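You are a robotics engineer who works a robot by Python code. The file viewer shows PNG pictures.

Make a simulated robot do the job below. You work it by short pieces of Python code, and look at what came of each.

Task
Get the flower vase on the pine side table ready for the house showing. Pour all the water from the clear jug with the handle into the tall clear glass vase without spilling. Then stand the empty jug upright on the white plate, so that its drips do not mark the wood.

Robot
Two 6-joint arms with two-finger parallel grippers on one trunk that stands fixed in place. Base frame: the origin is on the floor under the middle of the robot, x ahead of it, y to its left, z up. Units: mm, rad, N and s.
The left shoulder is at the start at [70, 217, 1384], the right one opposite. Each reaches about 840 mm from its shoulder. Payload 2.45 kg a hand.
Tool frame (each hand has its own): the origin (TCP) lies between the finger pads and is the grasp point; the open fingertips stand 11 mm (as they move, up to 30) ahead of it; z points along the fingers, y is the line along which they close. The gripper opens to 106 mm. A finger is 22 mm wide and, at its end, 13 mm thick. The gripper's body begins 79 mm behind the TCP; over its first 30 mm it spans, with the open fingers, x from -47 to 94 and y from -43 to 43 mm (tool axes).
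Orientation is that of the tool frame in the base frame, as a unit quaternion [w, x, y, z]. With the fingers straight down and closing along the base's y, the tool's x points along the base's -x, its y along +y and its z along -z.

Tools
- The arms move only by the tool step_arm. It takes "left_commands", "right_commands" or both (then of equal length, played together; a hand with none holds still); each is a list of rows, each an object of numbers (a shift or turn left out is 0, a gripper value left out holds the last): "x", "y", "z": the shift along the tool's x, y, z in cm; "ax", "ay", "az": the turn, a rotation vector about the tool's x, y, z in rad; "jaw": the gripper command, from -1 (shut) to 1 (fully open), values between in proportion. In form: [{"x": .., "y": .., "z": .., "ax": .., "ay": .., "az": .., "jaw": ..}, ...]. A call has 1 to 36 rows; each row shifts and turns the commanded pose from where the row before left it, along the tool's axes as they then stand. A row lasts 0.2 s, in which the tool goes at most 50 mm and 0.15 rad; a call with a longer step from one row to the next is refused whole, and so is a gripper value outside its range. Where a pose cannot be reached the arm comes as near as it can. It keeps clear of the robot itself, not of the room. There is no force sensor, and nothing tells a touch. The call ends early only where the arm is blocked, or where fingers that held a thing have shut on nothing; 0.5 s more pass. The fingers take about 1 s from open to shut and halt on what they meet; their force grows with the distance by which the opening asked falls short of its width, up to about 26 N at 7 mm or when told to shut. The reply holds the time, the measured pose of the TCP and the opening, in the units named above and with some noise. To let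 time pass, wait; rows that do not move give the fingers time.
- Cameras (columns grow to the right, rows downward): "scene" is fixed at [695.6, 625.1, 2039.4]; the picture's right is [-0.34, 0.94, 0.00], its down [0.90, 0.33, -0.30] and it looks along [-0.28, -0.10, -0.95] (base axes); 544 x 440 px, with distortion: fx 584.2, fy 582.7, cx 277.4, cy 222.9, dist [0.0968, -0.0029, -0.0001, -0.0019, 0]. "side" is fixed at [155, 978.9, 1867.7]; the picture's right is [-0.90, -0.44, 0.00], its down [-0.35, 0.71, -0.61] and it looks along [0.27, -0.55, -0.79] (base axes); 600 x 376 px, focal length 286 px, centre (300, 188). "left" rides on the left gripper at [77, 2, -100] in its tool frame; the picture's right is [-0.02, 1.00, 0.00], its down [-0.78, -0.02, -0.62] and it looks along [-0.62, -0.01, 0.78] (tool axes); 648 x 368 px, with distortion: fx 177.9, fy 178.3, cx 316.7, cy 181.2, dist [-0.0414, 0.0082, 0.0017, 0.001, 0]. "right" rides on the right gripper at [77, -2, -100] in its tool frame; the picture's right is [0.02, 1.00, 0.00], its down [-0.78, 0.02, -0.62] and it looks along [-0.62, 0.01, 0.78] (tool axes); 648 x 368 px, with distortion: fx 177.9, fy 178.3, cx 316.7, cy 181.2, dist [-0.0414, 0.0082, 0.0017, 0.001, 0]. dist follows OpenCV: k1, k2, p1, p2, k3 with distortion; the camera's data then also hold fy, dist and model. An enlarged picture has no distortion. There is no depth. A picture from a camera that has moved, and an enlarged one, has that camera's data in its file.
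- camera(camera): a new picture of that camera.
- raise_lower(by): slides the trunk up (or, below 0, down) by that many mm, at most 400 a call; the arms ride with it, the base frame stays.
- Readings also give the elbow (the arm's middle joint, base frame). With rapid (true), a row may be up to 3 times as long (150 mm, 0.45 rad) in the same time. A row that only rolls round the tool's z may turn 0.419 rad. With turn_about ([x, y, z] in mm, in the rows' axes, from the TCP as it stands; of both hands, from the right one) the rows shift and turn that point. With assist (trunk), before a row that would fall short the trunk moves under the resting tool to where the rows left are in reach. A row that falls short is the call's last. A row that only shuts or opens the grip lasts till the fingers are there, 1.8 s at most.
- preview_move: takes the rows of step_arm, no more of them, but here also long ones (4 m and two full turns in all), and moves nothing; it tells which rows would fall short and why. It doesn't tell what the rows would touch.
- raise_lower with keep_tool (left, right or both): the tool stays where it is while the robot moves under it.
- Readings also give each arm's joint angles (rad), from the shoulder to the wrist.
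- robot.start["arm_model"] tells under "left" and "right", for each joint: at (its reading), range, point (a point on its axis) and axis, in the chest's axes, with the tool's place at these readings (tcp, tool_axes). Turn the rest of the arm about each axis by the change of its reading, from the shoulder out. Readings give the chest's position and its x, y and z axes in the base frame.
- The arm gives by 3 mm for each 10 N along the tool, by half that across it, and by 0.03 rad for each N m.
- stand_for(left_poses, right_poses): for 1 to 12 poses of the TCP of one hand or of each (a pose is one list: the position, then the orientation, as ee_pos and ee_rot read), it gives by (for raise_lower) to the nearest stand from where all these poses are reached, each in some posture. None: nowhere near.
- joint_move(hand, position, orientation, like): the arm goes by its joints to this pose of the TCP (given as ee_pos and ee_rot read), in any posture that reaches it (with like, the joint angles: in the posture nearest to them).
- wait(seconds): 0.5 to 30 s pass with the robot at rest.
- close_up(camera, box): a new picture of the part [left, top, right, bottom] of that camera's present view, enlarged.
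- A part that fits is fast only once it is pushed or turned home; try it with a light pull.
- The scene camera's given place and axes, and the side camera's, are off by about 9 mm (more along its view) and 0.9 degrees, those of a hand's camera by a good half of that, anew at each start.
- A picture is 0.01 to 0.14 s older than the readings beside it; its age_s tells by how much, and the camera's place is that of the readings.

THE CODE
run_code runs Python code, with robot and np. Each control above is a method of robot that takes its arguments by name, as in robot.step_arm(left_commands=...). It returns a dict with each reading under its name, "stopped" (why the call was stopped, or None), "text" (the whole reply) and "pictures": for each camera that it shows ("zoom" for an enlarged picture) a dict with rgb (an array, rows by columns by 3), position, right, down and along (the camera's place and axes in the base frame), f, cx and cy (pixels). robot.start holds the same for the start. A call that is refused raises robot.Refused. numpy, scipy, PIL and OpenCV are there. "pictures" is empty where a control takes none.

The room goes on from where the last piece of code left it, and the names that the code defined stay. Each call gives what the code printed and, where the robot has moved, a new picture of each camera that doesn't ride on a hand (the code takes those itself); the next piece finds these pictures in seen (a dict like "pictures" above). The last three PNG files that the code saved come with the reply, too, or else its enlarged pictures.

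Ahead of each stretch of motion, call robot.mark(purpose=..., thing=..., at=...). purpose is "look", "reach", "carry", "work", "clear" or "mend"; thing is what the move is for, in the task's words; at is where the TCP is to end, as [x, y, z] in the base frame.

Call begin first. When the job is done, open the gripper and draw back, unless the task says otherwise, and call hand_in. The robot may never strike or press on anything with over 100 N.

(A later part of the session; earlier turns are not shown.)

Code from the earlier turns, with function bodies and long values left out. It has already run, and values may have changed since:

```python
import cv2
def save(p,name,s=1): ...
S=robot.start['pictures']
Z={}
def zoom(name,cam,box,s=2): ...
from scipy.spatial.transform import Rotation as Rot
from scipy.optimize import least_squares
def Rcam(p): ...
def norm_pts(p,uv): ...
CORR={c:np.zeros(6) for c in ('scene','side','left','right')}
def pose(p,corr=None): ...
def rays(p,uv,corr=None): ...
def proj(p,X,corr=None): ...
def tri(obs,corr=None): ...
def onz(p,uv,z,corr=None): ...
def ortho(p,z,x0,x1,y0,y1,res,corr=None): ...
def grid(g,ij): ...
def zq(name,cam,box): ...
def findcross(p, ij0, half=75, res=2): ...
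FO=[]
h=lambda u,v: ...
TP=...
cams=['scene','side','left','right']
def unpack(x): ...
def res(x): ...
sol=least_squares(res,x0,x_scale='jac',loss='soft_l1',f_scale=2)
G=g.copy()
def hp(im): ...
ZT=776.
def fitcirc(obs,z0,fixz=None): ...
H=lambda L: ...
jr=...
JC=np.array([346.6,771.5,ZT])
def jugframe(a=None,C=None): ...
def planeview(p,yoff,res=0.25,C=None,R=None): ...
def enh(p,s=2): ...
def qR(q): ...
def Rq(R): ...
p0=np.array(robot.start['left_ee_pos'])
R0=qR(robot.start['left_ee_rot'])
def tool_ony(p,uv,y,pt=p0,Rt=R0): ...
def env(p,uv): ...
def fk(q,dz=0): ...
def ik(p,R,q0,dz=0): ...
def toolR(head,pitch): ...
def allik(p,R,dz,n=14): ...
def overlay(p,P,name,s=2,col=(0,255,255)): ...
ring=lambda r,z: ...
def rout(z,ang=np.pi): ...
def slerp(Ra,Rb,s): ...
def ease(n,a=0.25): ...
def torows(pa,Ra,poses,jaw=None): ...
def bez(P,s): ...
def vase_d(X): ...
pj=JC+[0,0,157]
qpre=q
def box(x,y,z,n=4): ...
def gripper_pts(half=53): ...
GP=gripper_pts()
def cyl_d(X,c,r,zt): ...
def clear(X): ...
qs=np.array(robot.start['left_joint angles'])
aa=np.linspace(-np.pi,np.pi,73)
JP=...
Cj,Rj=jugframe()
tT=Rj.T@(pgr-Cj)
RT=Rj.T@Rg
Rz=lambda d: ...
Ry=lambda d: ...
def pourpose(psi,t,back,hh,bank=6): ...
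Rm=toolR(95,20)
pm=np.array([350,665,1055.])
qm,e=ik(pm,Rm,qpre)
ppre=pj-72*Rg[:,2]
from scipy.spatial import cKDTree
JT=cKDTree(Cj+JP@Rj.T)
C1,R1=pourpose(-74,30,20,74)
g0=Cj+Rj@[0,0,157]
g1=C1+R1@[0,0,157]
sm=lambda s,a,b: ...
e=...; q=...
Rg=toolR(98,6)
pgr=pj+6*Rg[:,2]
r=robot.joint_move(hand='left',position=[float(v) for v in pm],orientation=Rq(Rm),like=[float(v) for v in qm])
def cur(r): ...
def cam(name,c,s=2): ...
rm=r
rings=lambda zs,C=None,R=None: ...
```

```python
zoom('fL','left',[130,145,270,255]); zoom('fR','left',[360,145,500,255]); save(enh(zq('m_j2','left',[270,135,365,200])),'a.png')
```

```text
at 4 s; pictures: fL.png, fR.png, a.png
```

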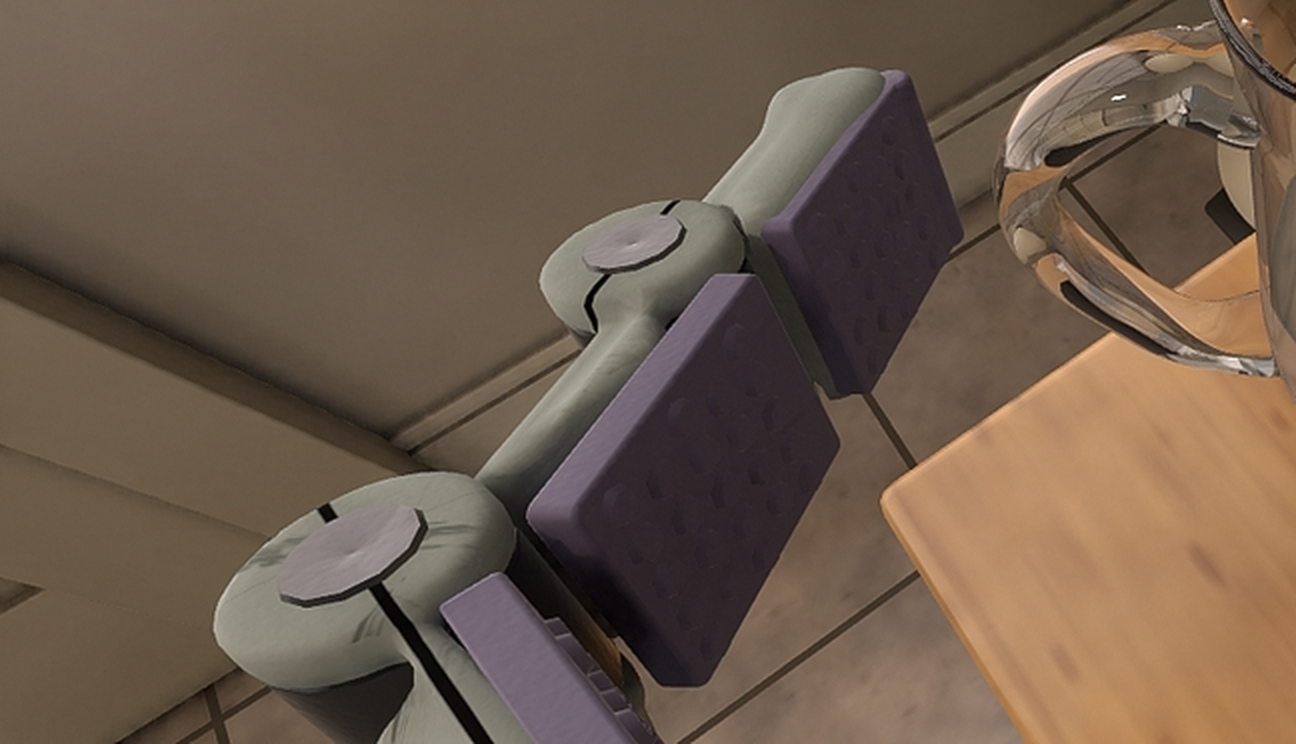

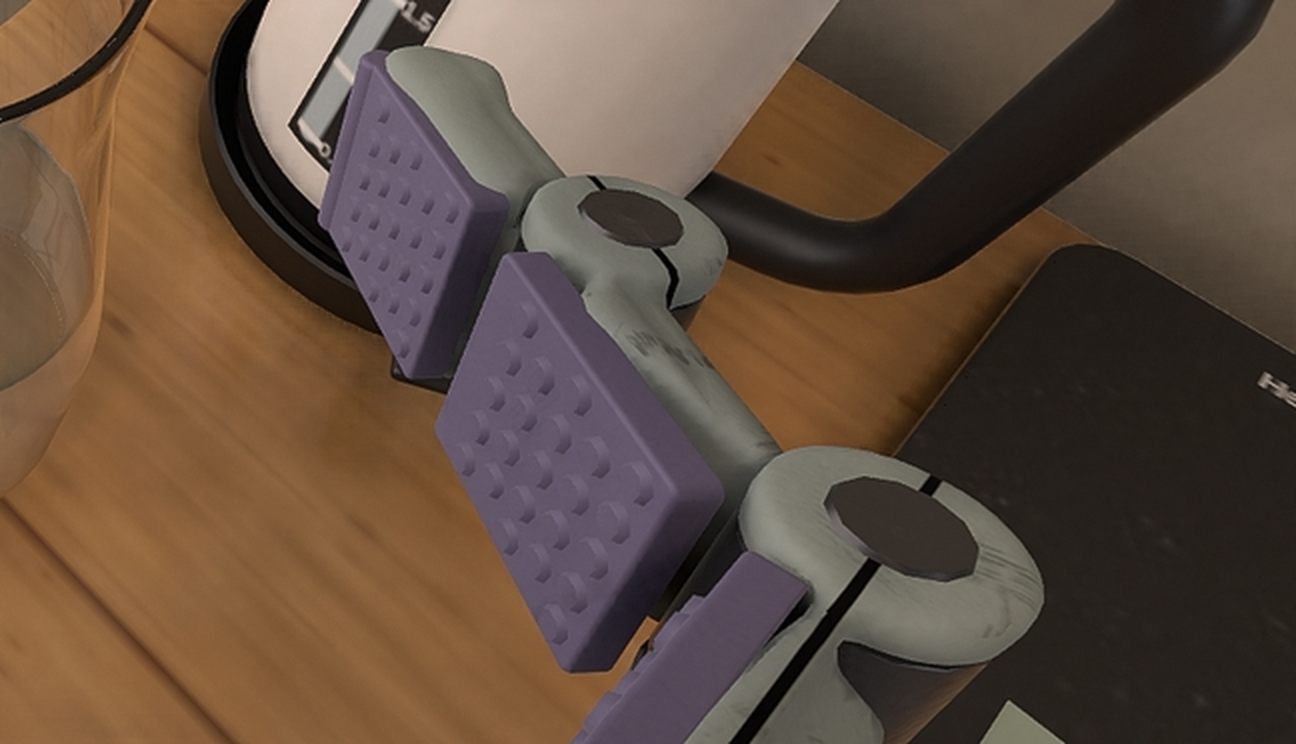

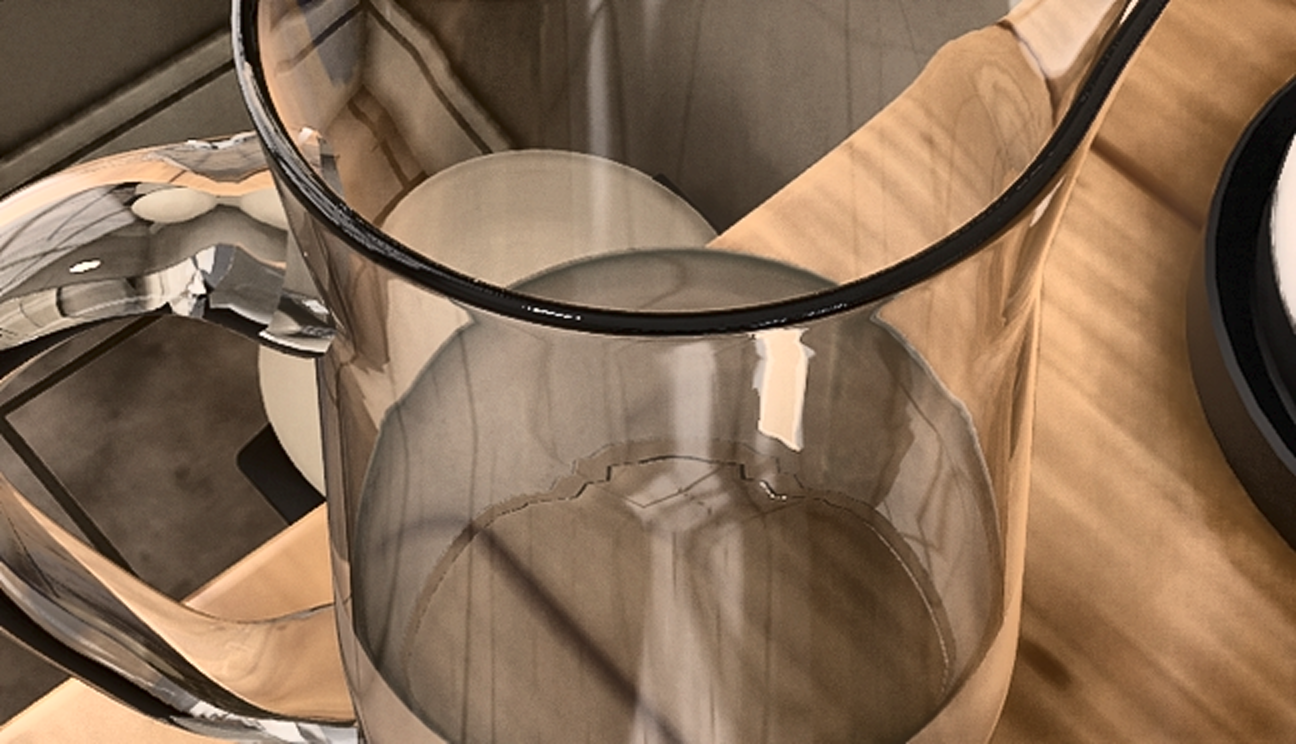

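```python
VP={}
def pose(p,corr=None):
    corr=CORR if corr is None else corr
    c=corr[p['cam']]; R=Rcam(p)
    o,R=np.array(p['position'],float)+R@c[:3], R@Rot.from_rotvec(c[3:]).as_matrix()
    v=corr.get(p.get('view'))
    if v is not None:
        D=Rot.from_rotvec(v[3:]).as_matrix(); t=VP[p['view']]; o=t+v[:3]+D@(o-t); R=D@R
    return o,R
pM,RM=cur(rm); VP['v0']=p0; VP['vm']=pM
for n,p in Z.items():
    if p['cam']=='left': p['view']='vm' if n in('m_jug','m_scale','m_full','fL','fR','m_j2') else 'v0'
S['left']['view']='v0'
print((Z['fL']['position']-pM)@RM,(Z['l_jug']['position']-p0)@R0)
def intool(p,pt,Rt):
    q={k:v for k,v in p.items() if k!='view'}; q['position']=(p['position']-pt)@Rt
    for k in('right','down','along'): q[k]=p[k]@Rt
    return q
fLt,fRt=intool(Z['fL'],pM,RM),intool(Z['fR'],pM,RM)
FL=H([(905,72),(963,238),(868,393),(752,275),(841,445),(706,686),(634,243),(351,552),(500,572),(440,607)])
FR=H([(362,54),(318,219),(409,379),(507,254),(436,428),(565,671),(631,218),(903,527),(748,551),(808,586)])
def fpts(f):
    a,b,z1,z2,z3,z4,y1,y2=f[:8]
    return np.vstack([[[a,y1,z1],[-a,y1,z1],[-b,y2,z2],[b,y2,z3],[-b,y2,z3],[-b,y2,z4]],np.c_[[12,12,10,10],f[8:16].reshape(4,2)]])
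f0=np.array([10,10,10,-20,-25,-50,53,53.5,64,-20,66,-55,50,-58,54,-60.])
for k,uv in zip(('d1','d2','d3','d4'),[(713,494),(371,220),(426,136),(764,397)]): TP[k]=TP[k][:4]+[('m_scale',h(*uv))]
TP['spout']=[('sc_jug2',h(632,718)),('si_jug2',h(260,240)),('l_jug2',h(720,703))]
RIM=[('sc_jug2',H([(600,235),(394,440),(837,460),(450,296),(760,294),(810,560),(410,515)])),
 ('si_jug2',H([(510,84),(695,270),(490,483),(640,138),(650,405),(400,460)])),
 ('l_jug2',H([(830,292),(929,385),(583,550),(650,395),(900,505),(740,318)])),
 ('m_jug',H([(700,59),(492,215),(705,363),(560,100),(560,330),(840,333),(520,140),(620,354)]))]
Xp=unpack(sol.x)[2]
def unp2(x):
    corr={c:x[6*i:6*i+6] for i,c in enumerate(cams+['v0','vm'])}
    return corr,x[36:41],x[41:59].reshape(-1,3),x[59:75],x[75:79]
def res2(x):
    corr,g,X,f,jr=unp2(x); r=[]
    for c in cams:
        sp,sr=(np.array([5,5,8]),np.radians(0.55)) if c in('scene','side') else (np.array([3,3,4]),np.radians(0.35))
        r+=list(corr[c][:3]/sp)+list(corr[c][3:]/sr)
    for c in('v0','vm'): r+=list(corr[c][:3]/0.7)+list(corr[c][3:]/0.003)
    r+=[(g[3]-g[4])/0.2,(f[6]-53.2)/0.4,(f[7]-53.5)/0.6,(f[2]-10.5)/1]
    P=fpts(f); r+=list(((proj(fRt,P,corr)-FR)/1.5).ravel())+list(((proj(fLt,P*[1,-1,1],corr)-FL)/1.5).ravel())
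    for n,uv in RIM: r+=list((np.linalg.norm(onz(Z[n],uv,jr[2],corr)[:,:2]-jr[:2],axis=1)-jr[3])/0.5)
    for (k,v),Xk in zip(TP.items(),X):
        for n,uv in v: r+=list((proj(Z[n],Xk,corr)[0]-uv)/(0.6 if k[0]=='d' else 2))
    for n in set(o[0] for o in FO):
        o=[o for o in FO if o[0]==n]; r+=list(((proj(Z[n],grid(g,np.array([a[1] for a in o])),corr)-np.array([a[2] for a in o])-0.5)/0.4).ravel())
    return np.array(r)
x0=np.r_[sol.x[:24],np.zeros(12),G,Xp.ravel(),f0,jr[0]]
sol2=least_squares(res2,x0,x_scale='jac',loss='soft_l1',f_scale=2)
corr,g,X,f,jrr=unp2(sol2.x)
for c in corr: print(c,corr[c][:3],np.degrees(corr[c][3:]))
print(g,X,f,jrr); print(res2(sol2.x)[40:108])
CORR.update({c:corr[c].copy() for c in corr})
JC=np.array([jrr[0],jrr[1],ZT])
zs=np.arange(90,215,5.)
eL=env(Z['m_j2'],H([(270,170),(290,225),(310,272),(325,315),(317,365),(319,420),(323,480),(327,540),(332,595),(340,650)]))
eR=env(Z['m_j2'],H([(1118,85),(1095,135),(1068,200),(1046,265),(1041,320),(1037,380),(1033,440),(1029,500),(1024,560),(1020,620)]))
print(np.c_[zs,eL,eR,eL+eR])
```

```text
[  75.618    1.492 -100.195] [ 75.197   3.8   -98.65 ]
scene [ 0.351 -5.747  7.237] [-0.832 -0.752  0.276]
side [-5.414 -1.623 -1.841] [-0.095  0.313  0.524]
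left [2.98  1.44  4.789] [-0.007  0.109  0.125]
right [ 2.846 -4.489 -2.603] [0.387 0.553 0.076]
v0 [ 0.224 -0.363  1.074] [-0.136 -0.032  0.03 ]
vm [-0.005  0.223 -1.176] [-0.064 -0.059  0.116]
[-392.784  691.61     0.785  313.416  313.415] [[693.531 624.818 796.974]
 [651.27  667.363 797.232]
 [668.086 683.925 797.057]
 [710.36  641.432 796.937]
 [515.702 775.704 819.362]
 [406.078 790.904 987.375]] [ 10.933  10.45    9.644 -16.383 -23.102 -48.239  52.788  54.081  64.869 -20.504  65.777 -52.072  57.121 -52.251  59.26  -54.84 ] [347.223 772.382 987.406  48.715]
[ 0.741 -0.489  0.538  0.39   0.86  -0.604  0.016  0.031  0.348  0.138 -1.983  0.947 -0.018 -0.089 -0.141 -0.019 -0.002  0.067  0.038 -0.012  0.411  0.077
  0.061 -0.929 -0.803 -0.213  0.315 -0.033 -0.872 -0.549  0.83   0.254 -0.016  0.089 -0.149  0.007 -0.004 -0.069  0.041  0.016 -0.556  0.146 -0.173 -0.293
  0.386 -0.586  0.388 -0.128 -0.273  0.018 -0.59   0.67  -0.119  0.185  0.245 -0.06  -0.393 -1.583 -0.015  0.826 -0.092 -1.38   1.032  1.38   1.824 -0.563
 -0.036  0.114]
[[ 90.     57.396  57.44  114.836]
 [ 95.     57.009  56.855 113.865]
 [100.     56.309  56.432 112.741]
 [105.     55.779  56.123 111.902]
 [110.     55.4    55.419 110.819]
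 [115.     54.586  54.902 109.488]
 [120.     53.97   54.575 108.545]
 [125.     53.558  53.845 107.403]
 [130.     52.861  53.273 106.134]
 [135.     52.199  52.923 105.123]
 [140.     51.665  52.243 103.908]
 [145.     50.27   51.669 101.939]
 [150.     49.058  51.354 100.412]
 [155.     48.14   50.604  98.745]
 [160.     47.535  50.101  97.635]
 [165.     47.253  49.773  97.026]
 [170.     47.301  49.157  96.458]
 [175.     47.678  48.884  96.561]
 [180.     47.845  48.958  96.803]
 [185.     48.298  49.379  97.677]
 [190.     48.803  49.605  98.408]
 [195.     49.302  49.851  99.153]
 [200.     49.426  50.481  99.907]
 [205.     49.934  50.926 100.86 ]
 [210.     50.851  51.441 102.292]]
at 4 s; pictures: none, as the robot has not moved
```

```python
ZT=777.; JC=np.array([347.2,772.4,ZT]); JA=np.radians(17.4); Cj,Rj=jugframe()
for n in ('m_jug','l_jug2','si_jug2'): print((pose(Z[n])[0]-Cj)@Rj)
save(np.hstack([planeview(Z['m_jug'],0),planeview(Z['l_jug2'],0),planeview(Z['si_jug2'],0)]),'h.png')
pj=JC+[0,0,158]; ppre=pj-60*Rg[:,2]; pgr=pj+6*Rg[:,2]
poses=[(bez([pm,pm+[0,8,-60],ppre-25*Rg[:,2]+[0,0,3],ppre],s),slerp(Rm,Rg,s)) for s in ease(9)]
print(robot.preview_move(left_commands=torows(pm,Rm,poses+[(ppre+(pgr-ppre)*s,Rg) for s in np.linspace(0.1,1.3,13)]))['text'])
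for dz in (0,-20,-40,-60): print(dz,ik(pgr,Rg,qpre,dz),ik(ppre,Rg,qpre,dz))
```

```text
[ -39.008 -169.256  377.2  ]
[-130.479 -261.637  675.155]
[-116.277  255.188 1093.149]
left hand would fall short: row 19, 20, 21, 22 (row 19: the arm is stretched; short by 7.0 mm and 0.0 rad; the last pose is in reach with the trunk moved by -100.0 mm; with assist the robot looks for a place from which the rows are in reach)
0 (array([ 0.504,  0.589,  0.   ,  0.19 , -1.239, -1.007, -0.834]), np.float64(6.158148540790161)) (array([ 0.184,  0.54 ,  0.   ,  0.774, -1.004, -1.265, -1.084]), np.float64(8.29957192561585e-12))
-20 (array([ 0.347,  0.62 ,  0.   ,  0.473, -1.066, -1.08 , -0.995]), np.float64(5.661582411323369e-13)) (array([ 0.117,  0.577,  0.   ,  0.914, -0.935, -1.313, -1.154]), np.float64(2.7806384539720536e-13))
-40 (array([ 0.227,  0.662,  0.   ,  0.689, -0.934, -1.149, -1.105]), np.float64(2.08483764830041e-12)) (array([ 0.065,  0.615,  0.   ,  1.028, -0.873, -1.36 , -1.21 ]), np.float64(3.754482709629716e-13))
-60 (array([ 0.15 ,  0.704,  0.   ,  0.833, -0.843, -1.204, -1.174]), np.float64(6.889560341379586e-13)) (array([ 0.021,  0.656,  0.   ,  1.127, -0.816, -1.404, -1.256]), np.float64(3.319801161381611e-13))
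at 4 s; pictures: scene, side, h.png
```

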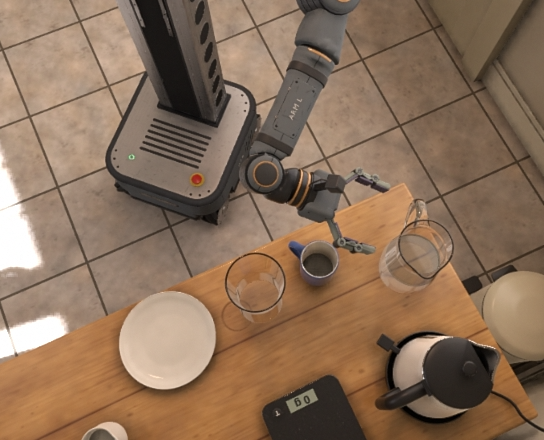

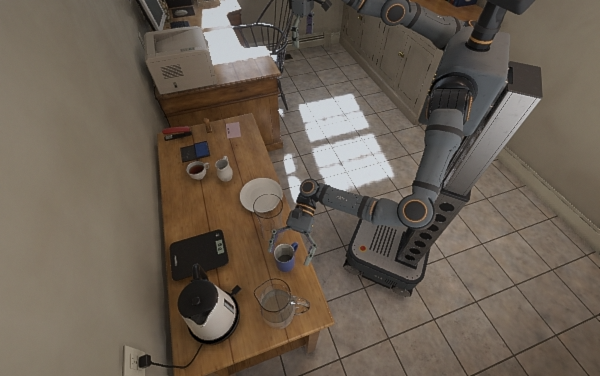

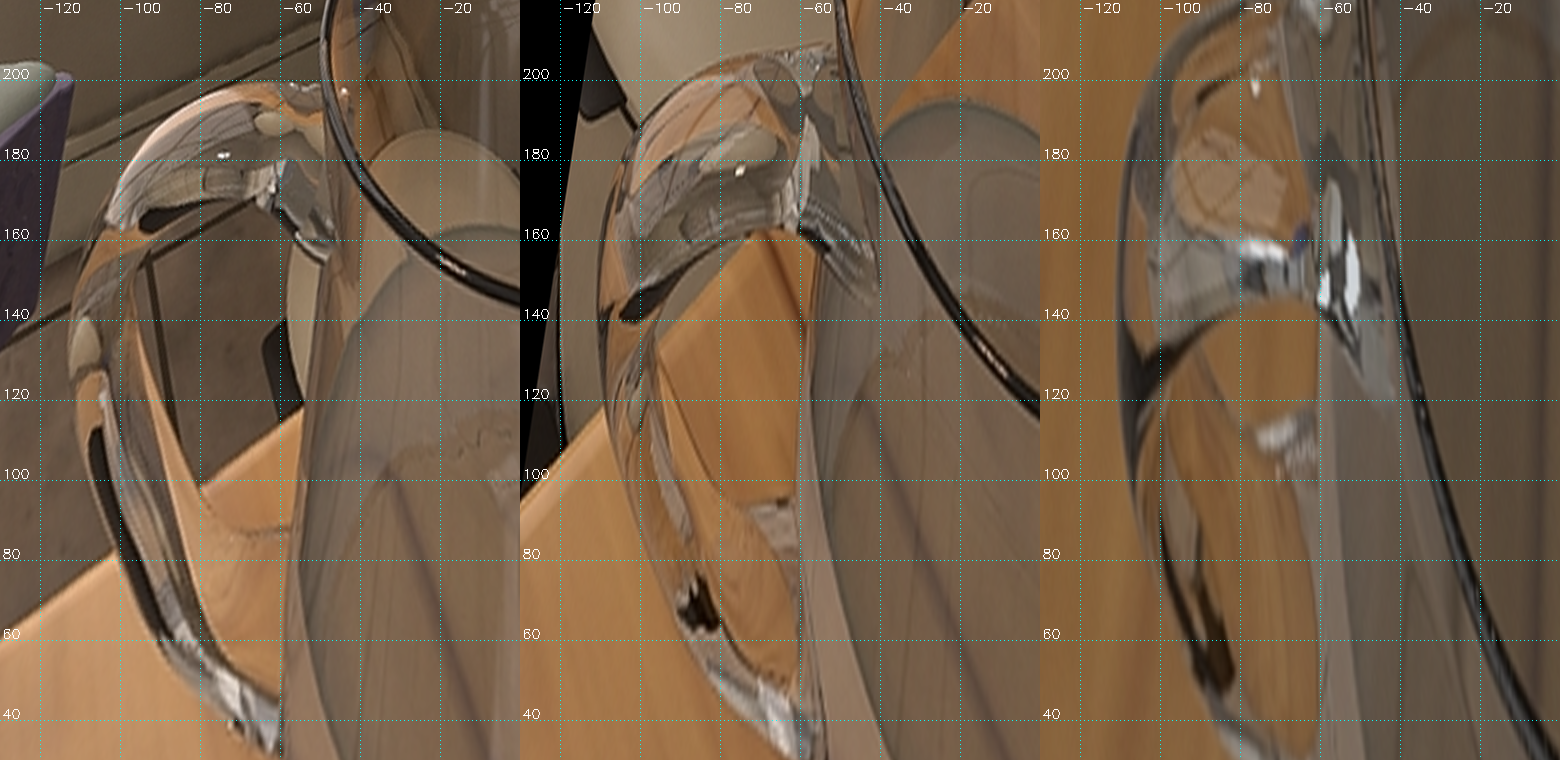

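```python
pj=JC+[0,0,157]; ppre=pj-48*Rg[:,2]; pgr=pj+5*Rg[:,2]
pm2=pm-[0,0,50]
poses=[(bez([pm2,pm2+[2,8,-35],ppre-30*Rg[:,2],ppre],s),slerp(Rm,Rg,min(1,s*1.1))) for s in ease(8)]
JT=cKDTree(Cj+JP@Rj.T)
ok=True
for p,R in poses:
    X=p+GP@R.T; c=clear(X); d=JT.query(X)[0].min(); print(p.round(),c,round(d)); ok&=min(c.values())>20 and d>8
assert ok
robot.mark(purpose='reach',thing='clear jug with the handle',at=[float(v) for v in pgr])
r=robot.raise_lower(by=-50); print(r['left_ee_pos'],r['left_ee_rot'],r['time'],r['stopped'])
r=robot.step_arm(left_commands=torows(pm2,Rm,poses,1)); print(r['text'])
pc,Rc=poses[-1]; rp=r; pP,RP=cur(r); print(pc,pP-pc,np.degrees(Rot.from_matrix(Rc.T@RP).as_rotvec()))
cam('p_full','left'); zoom('p_jug','left',[170,20,450,240])
```

```text
[ 350.  666. 1002.] {'vase': 66, 'mug': 115, 'kettle': 137, 'table': 207} 55
[351. 670. 988.] {'vase': 64, 'mug': 98, 'kettle': 133, 'table': 190} 49
[353. 678. 973.] {'vase': 50, 'mug': 79, 'kettle': 125, 'table': 171} 43
[354. 687. 960.] {'vase': 40, 'mug': 62, 'kettle': 117, 'table': 154} 38
[355. 698. 950.] {'vase': 35, 'mug': 48, 'kettle': 107, 'table': 140} 31
[355. 711. 943.] {'vase': 32, 'mug': 37, 'kettle': 96, 'table': 129} 23
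[354. 722. 939.] {'vase': 33, 'mug': 33, 'kettle': 88, 'table': 124} 15
[354. 725. 939.] {'vase': 34, 'mug': 33, 'kettle': 86, 'table': 124} 13
[350.7, 665.5, 1005.8] [-0.421, 0.555, 0.605, 0.386] 4.9 None
time: 7.0
left_ee_pos: [352.4, 722.6, 939.2]
left_ee_rot: [-0.506, 0.488, 0.561, 0.437]
left_opening: 105.9
left_joint angles: [0.033, 0.656, 0.0, 1.066, -0.826, -1.365, -1.223]
left_elbow: [108.4, 398.3, 1100.2]
right_ee_pos: [613.2, 8.4, 1331.9]
right_ee_rot: [-0.001, -0.001, 1.0, 0.0]
right_opening: 105.9
right_joint angles: [1.845, -0.368, 0.0, 0.188, 0.108, -2.014, 0.401]
right_elbow: [326.3, -108.0, 1440.4]
left joints allow a turn about the tool's z of: [1.745, -4.189]
trunk travel left (down, up): [-807.0, 133.0]
chest position: [4.5, 2.3, 1333.2]
chest axes: [[1.0, 0.0, -0.0029], [0.0, 1.0, -0.0019], [0.0029, 0.0019, 1.0]]
[353.844 725.128 939.017] [-1.444 -2.528  0.183] [ 0.165 -0.078  0.187]
at 7 s; pictures: scene, side, p_full.png, p_jug.png
```

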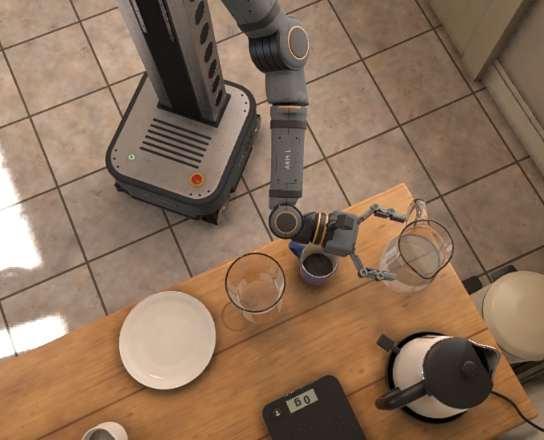

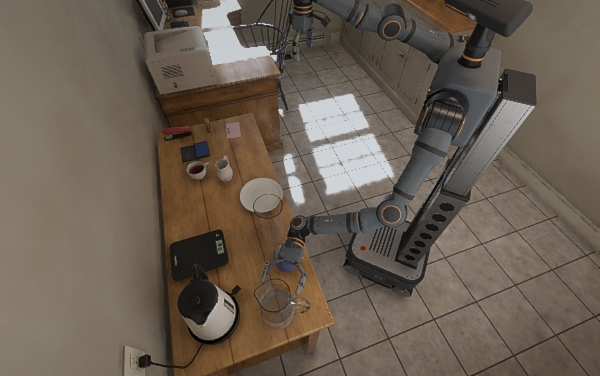

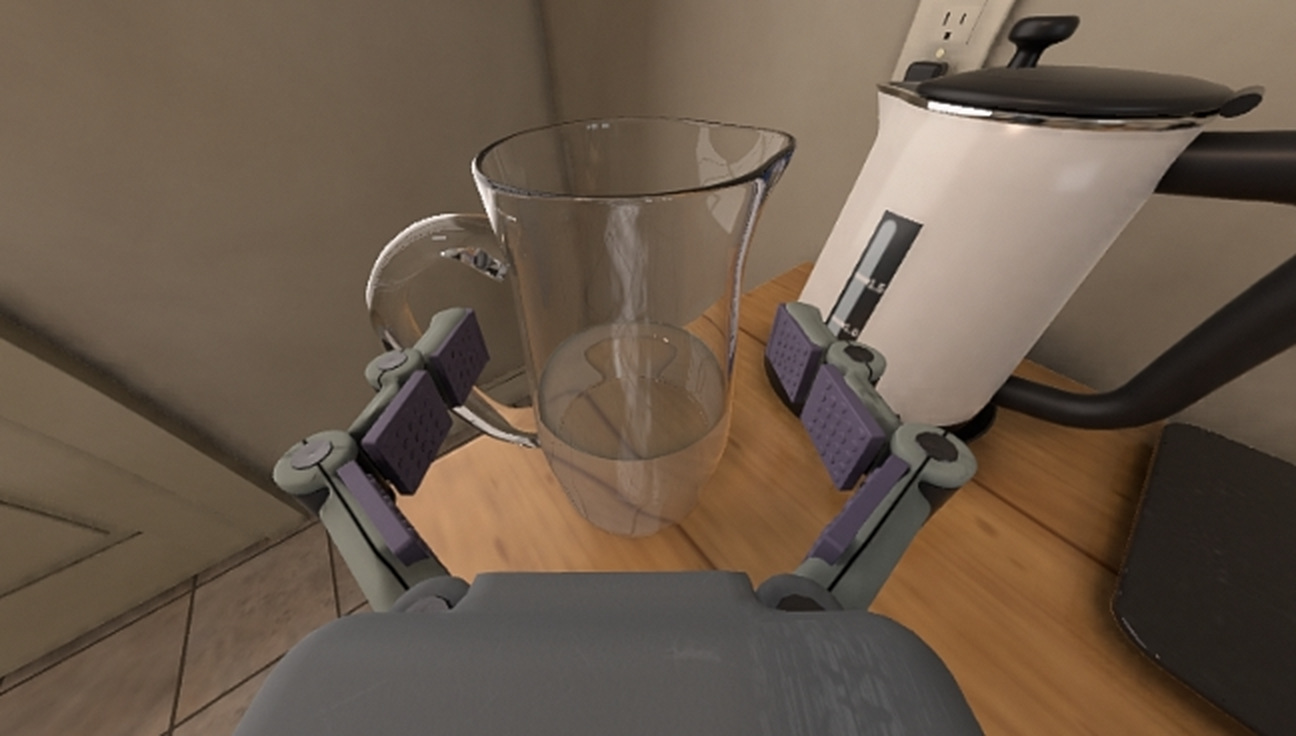

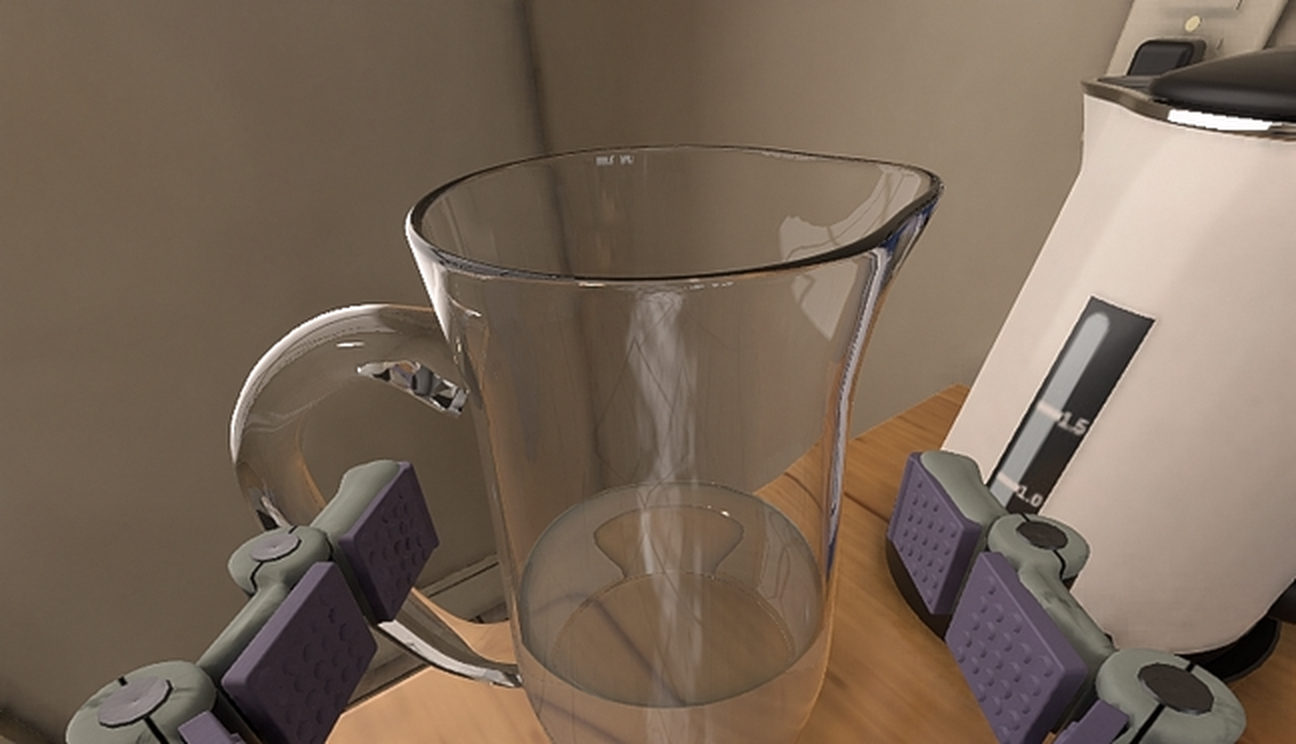

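```python
def tcam(p):
    q={k:v for k,v in p.items() if k!='view'}
    for k in('position','right','down','along'): q[k]=fLt[k]
    return q
def wcam(p,pt,Rt):
    q=tcam(p); q['position']=pt+Rt@q['position']
    for k in('right','down','along'): q[k]=Rt@q[k]
    return q
save(enh(zq('pL','left',[195,95,300,185])),'a.png'); save(enh(zq('pR','left',[325,95,430,185])),'b.png'); zoom('p_rim','left',[228,45,408,110])
print((Z['pL']['position']-pP)@RP, [robot.camera(camera='left').get('left_ee_pos') for i in range(3)])
```

```text
[ 76.726   4.225 -98.424] [None, None, None]
at 7 s; pictures: a.png, b.png, p_rim.png
```

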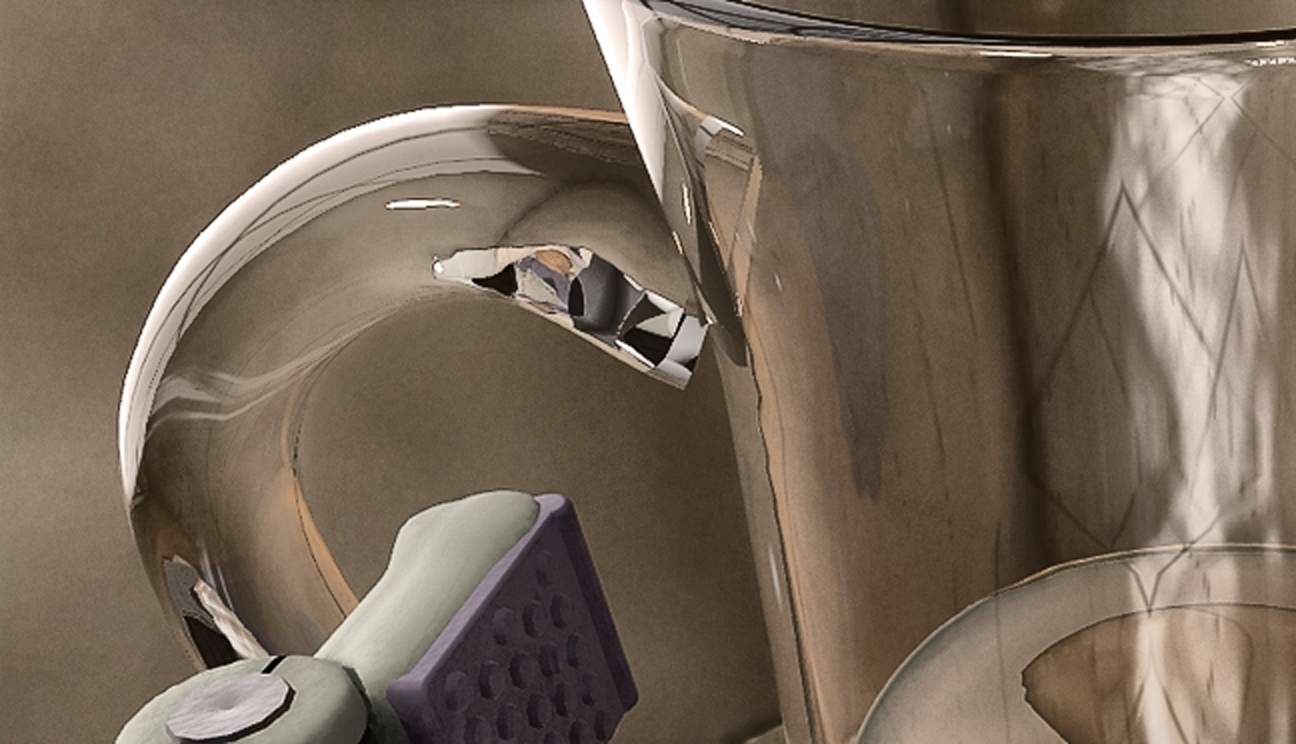

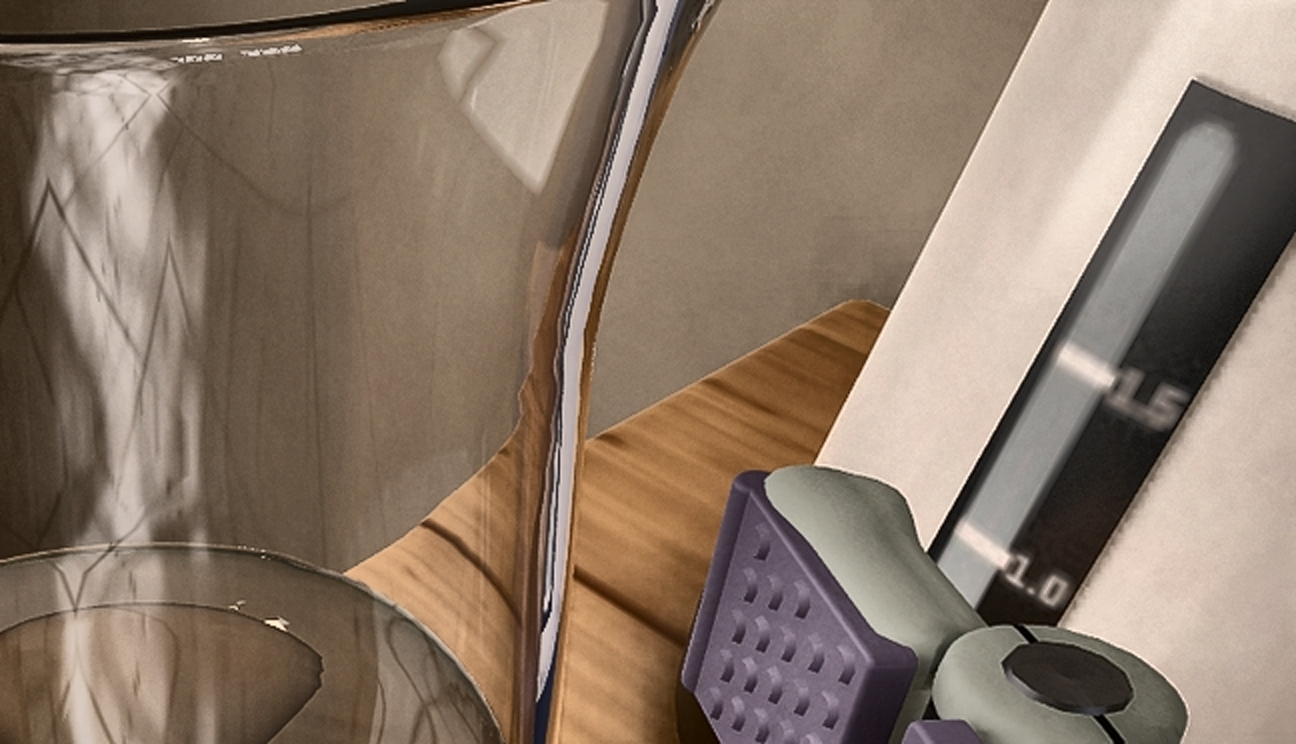

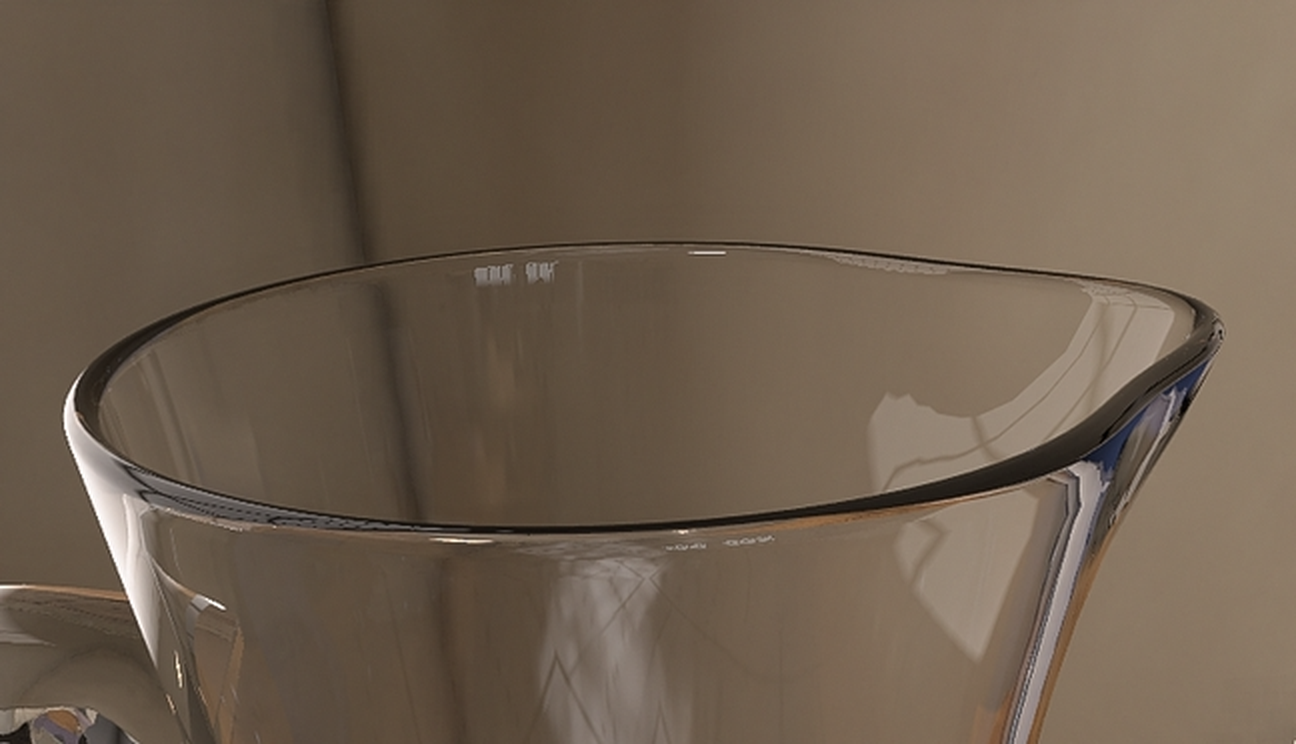

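```python
W={n:wcam(Z[n],pP,RP) for n in('pL','pR','p_rim','p_jug')}
rimuv=H([(80,410),(120,346),(200,307),(350,267),(500,247),(650,242),(780,247),(150,478),(250,505),(400,526),(550,530),(700,524),(820,512)])
watuv=H([(675,482),(520,600),(825,590),(675,706),(560,521),(560,673),(790,672)])
def f(x):
    r=[]
    for p,uv,z,rad in((W['p_rim'],rimuv,x[2],48.7),(W['p_jug'],watuv,x[3],x[4])):
        c=proj(p,np.c_[x[0]+rad*np.cos(np.linspace(0,6.2832,4000)),x[1]+rad*np.sin(np.linspace(0,6.2832,4000)),np.full(4000,z)])
        r+=list(cKDTree(c).query(uv)[0])
    return r
s_=least_squares(f,[347,772,987,870,54.5],diff_step=1e-4); print(s_.x,np.array(s_.fun))
JCp=np.r_[s_.x[:2],ZT]
def env2(p,uv,C):
    uv=np.array(uv); uv=np.vstack([np.linspace(a,b,20) for a,b in zip(uv,uv[1:])])
    return np.array([np.linalg.norm(onz(p,uv,C[2]+z)[:,:2]-C[:2],axis=1).min() for z in zs])
zs=np.arange(125,200,5.)
eL=env2(W['pL'],H([(583,0),(625,115),(665,215),(700,315),(720,380),(733,470),(750,560),(768,650),(783,730)]),JCp)
eR=env2(W['pR'],H([(720,0),(680,75),(645,165),(617,255),(599,335),(588,435),(576,565),(568,660),(563,740)]),JCp)
print(np.c_[zs,eL,eR,eL+eR])
print('jug grip point in tool',(JCp+[0,0,157]-pP)@RP, (pose(W['pL'])[0]-JCp)@Rj)
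save(np.hstack([planeview(W['pL'],0,C=JCp,R=Rj),planeview(W['p_jug'],0,C=JCp,R=Rj)]),'h.png')
```

```text
[346.355 769.94  989.34  872.991  52.424] [0.647 0.286 0.505 1.018 0.934 0.304 1.191 1.628 0.147 0.149 0.902 0.623 0.467 0.226 0.112 0.197 1.623 0.257 0.589 2.361]
[[125.     53.508  52.818 106.326]
 [130.     53.001  52.182 105.183]
 [135.     52.492  51.606 104.098]
 [140.     52.012  51.031 103.043]
 [145.     51.549  50.467 102.016]
 [150.     51.081  49.925 101.006]
 [155.     50.576  49.379  99.955]
 [160.     50.07   48.835  98.905]
 [165.     49.393  48.364  97.757]
 [170.     48.706  47.892  96.598]
 [175.     48.553  47.729  96.282]
 [180.     48.58   47.751  96.331]
 [185.     48.75   48.067  96.817]
 [190.     48.964  48.467  97.431]
 [195.     49.35   49.205  98.555]]
jug grip point in tool [-0.116  0.74  48.001] [ -18.136 -135.797  243.534]
at 7 s; pictures: h.png
```

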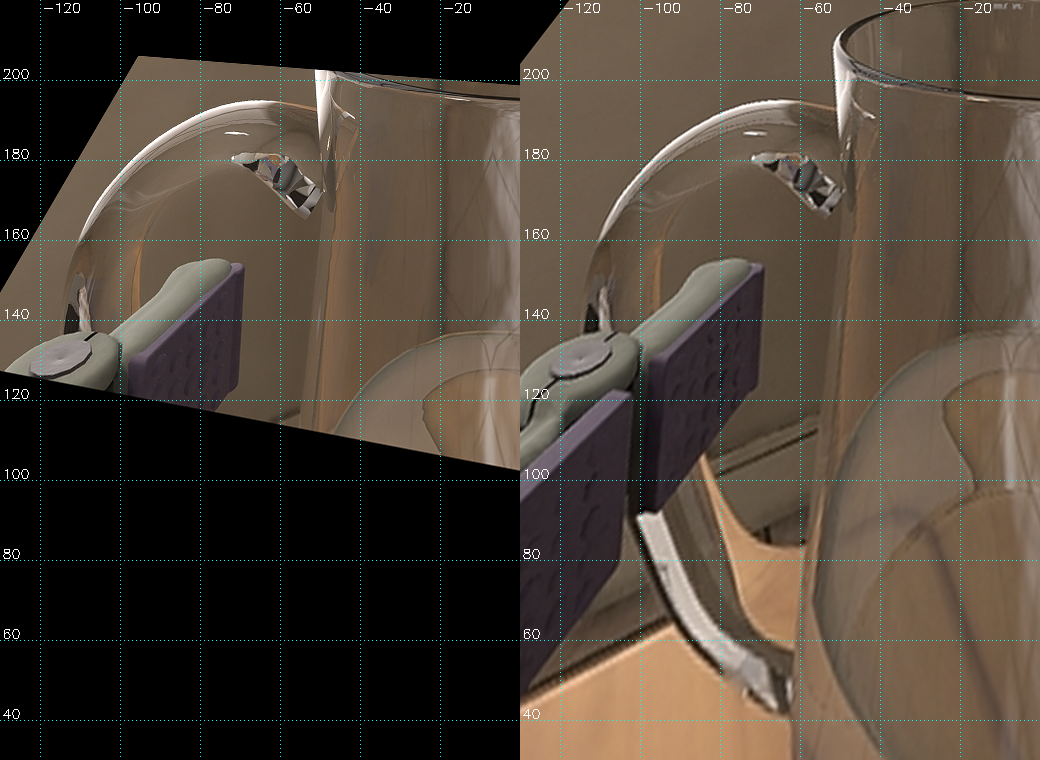

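```python
zq('sc_before','scene',[365,192,470,298])
robot.mark(purpose='reach',thing='clear jug with the handle',at=[float(v) for v in pgr])
poses=[(pc+Rc@np.array([-1.2*min(1,s*3),0.2*min(1,s*3),51*s]),Rc) for s in (0.08,0.26,0.46,0.63,0.77,0.88,0.96,1.0)]
r=robot.step_arm(left_commands=torows(pc,Rc,poses,1)); print(r['text'])
pc,Rc=poses[-1]; pG,RG=cur(r); print(pc,pG-pc,np.degrees(Rot.from_matrix(Rc.T@RG).as_rotvec()))
zoom('g_jug','left',[170,20,450,260]); zq('sc_after','scene',[365,192,470,298])
save(np.hstack([Z['sc_before']['rgb'],Z['sc_after']['rgb'],cv2.absdiff(Z['sc_before']['rgb'],Z['sc_after']['rgb'])]),'d.png')
```

```text
time: 9.0
left_ee_pos: [345.9, 775.8, 931.7]
left_ee_rot: [-0.505, 0.489, 0.56, 0.438]
left_opening: 105.9
left_joint angles: [0.15, 0.688, 0.0, 0.812, -0.866, -1.197, -1.15]
left_elbow: [133.8, 406.2, 1110.3]
right_ee_pos: [613.4, 8.6, 1331.7]
right_ee_rot: [-0.002, -0.001, 1.0, 0.0]
right_opening: 105.9
right_joint angles: [1.845, -0.368, 0.0, 0.188, 0.108, -2.014, 0.401]
right_elbow: [329.4, -108.2, 1442.2]
left joints allow a turn about the tool's z of: [1.745, -4.014]
trunk travel left (down, up): [-807.0, 133.0]
chest position: [4.4, 3.4, 1333.3]
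chest axes: [[1.0, 0.0, -0.0031], [0.0, 1.0, -0.0021], [0.0031, 0.0021, 1.0]]
[347.    775.258 932.493] [-1.1    0.542 -0.793] [-0.064 -0.079  0.199]
at 9 s; pictures: scene, side, g_jug.png, d.png
```

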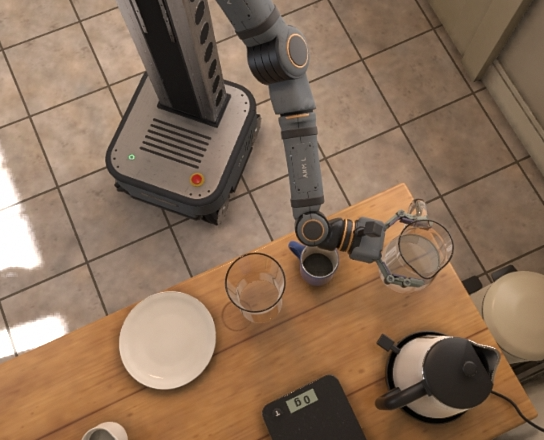

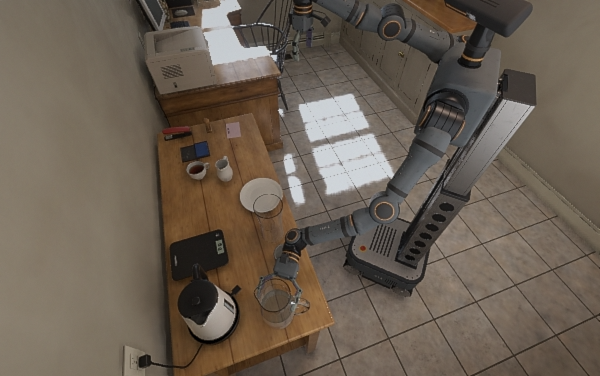

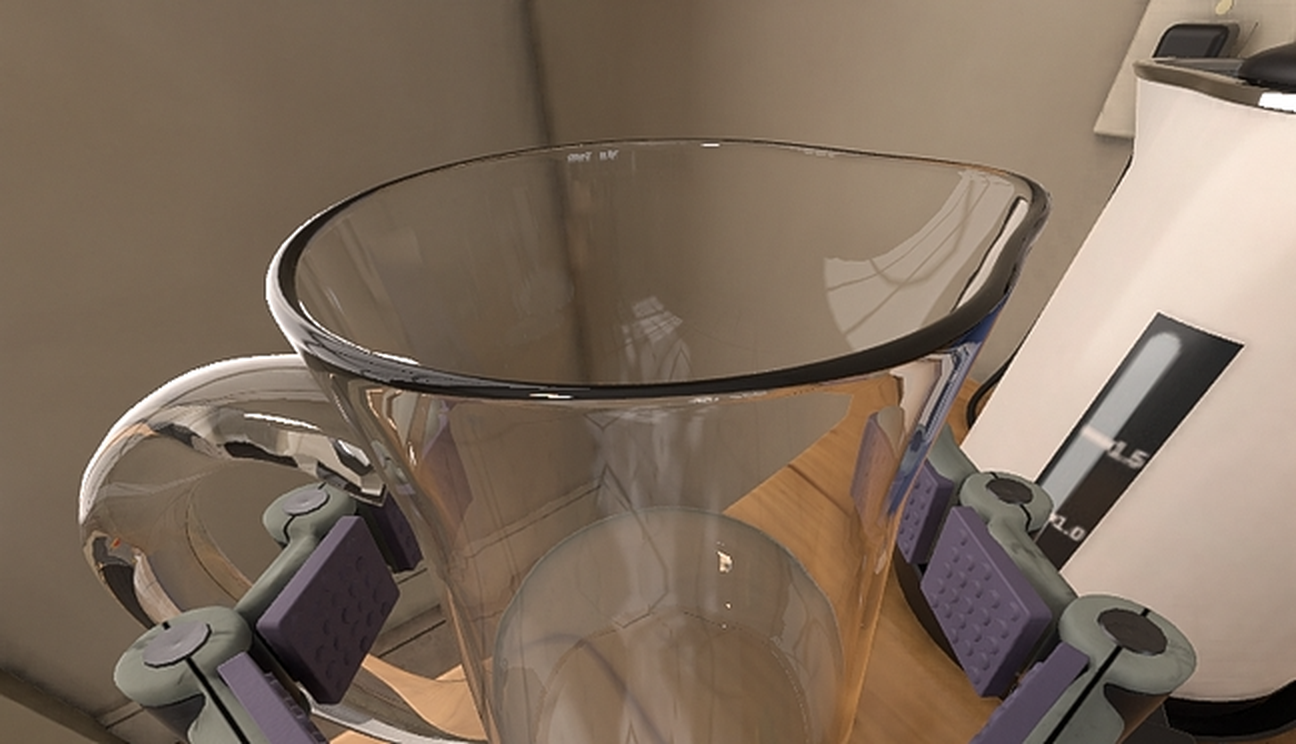

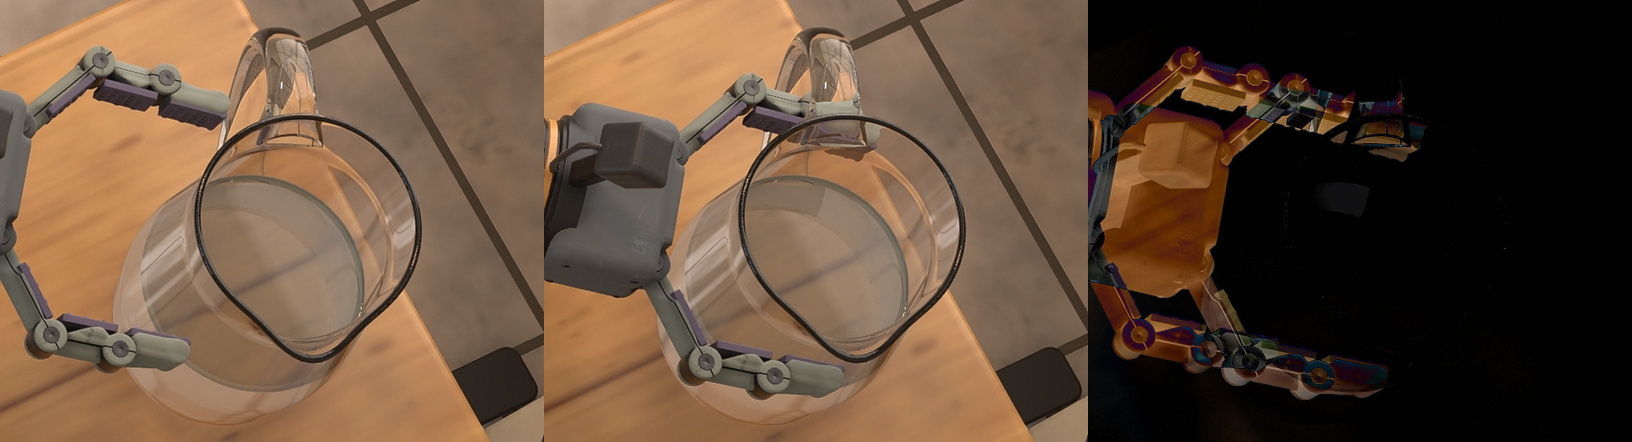

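```python
r=robot.step_arm(left_commands=[dict(jaw=-1)]); print(r['text'])
pG2,RG2=cur(r)
zoom('g2_jug','left',[170,20,450,260]); zq('sc_closed','scene',[365,192,470,298])
save(np.hstack([Z['sc_closed']['rgb'],cv2.absdiff(Z['sc_closed']['rgb'],Z['sc_after']['rgb'])]),'d.png')
```

```text
time: 10.2
left_ee_pos: [348.2, 774.8, 931.9]
left_ee_rot: [-0.505, 0.489, 0.56, 0.437]
left_opening: 100.5
left_joint angles: [0.15, 0.688, 0.0, 0.812, -0.864, -1.196, -1.15]
left_elbow: [135.6, 405.5, 1112.0]
right_ee_pos: [613.6, 8.4, 1331.6]
right_ee_rot: [-0.002, -0.001, 1.0, 0.0]
right_opening: 105.9
right_joint angles: [1.845, -0.368, 0.0, 0.19, 0.108, -2.014, 0.403]
right_elbow: [326.0, -108.7, 1441.7]
left joints allow a turn about the tool's z of: [1.745, -4.014]
trunk travel left (down, up): [-807.0, 133.0]
chest position: [4.8, 2.9, 1333.3]
chest axes: [[1.0, -0.0001, -0.0033], [0.0001, 1.0, -0.0018], [0.0033, 0.0018, 1.0]]
at 10 s; pictures: scene, side, g2_jug.png, d.png
```

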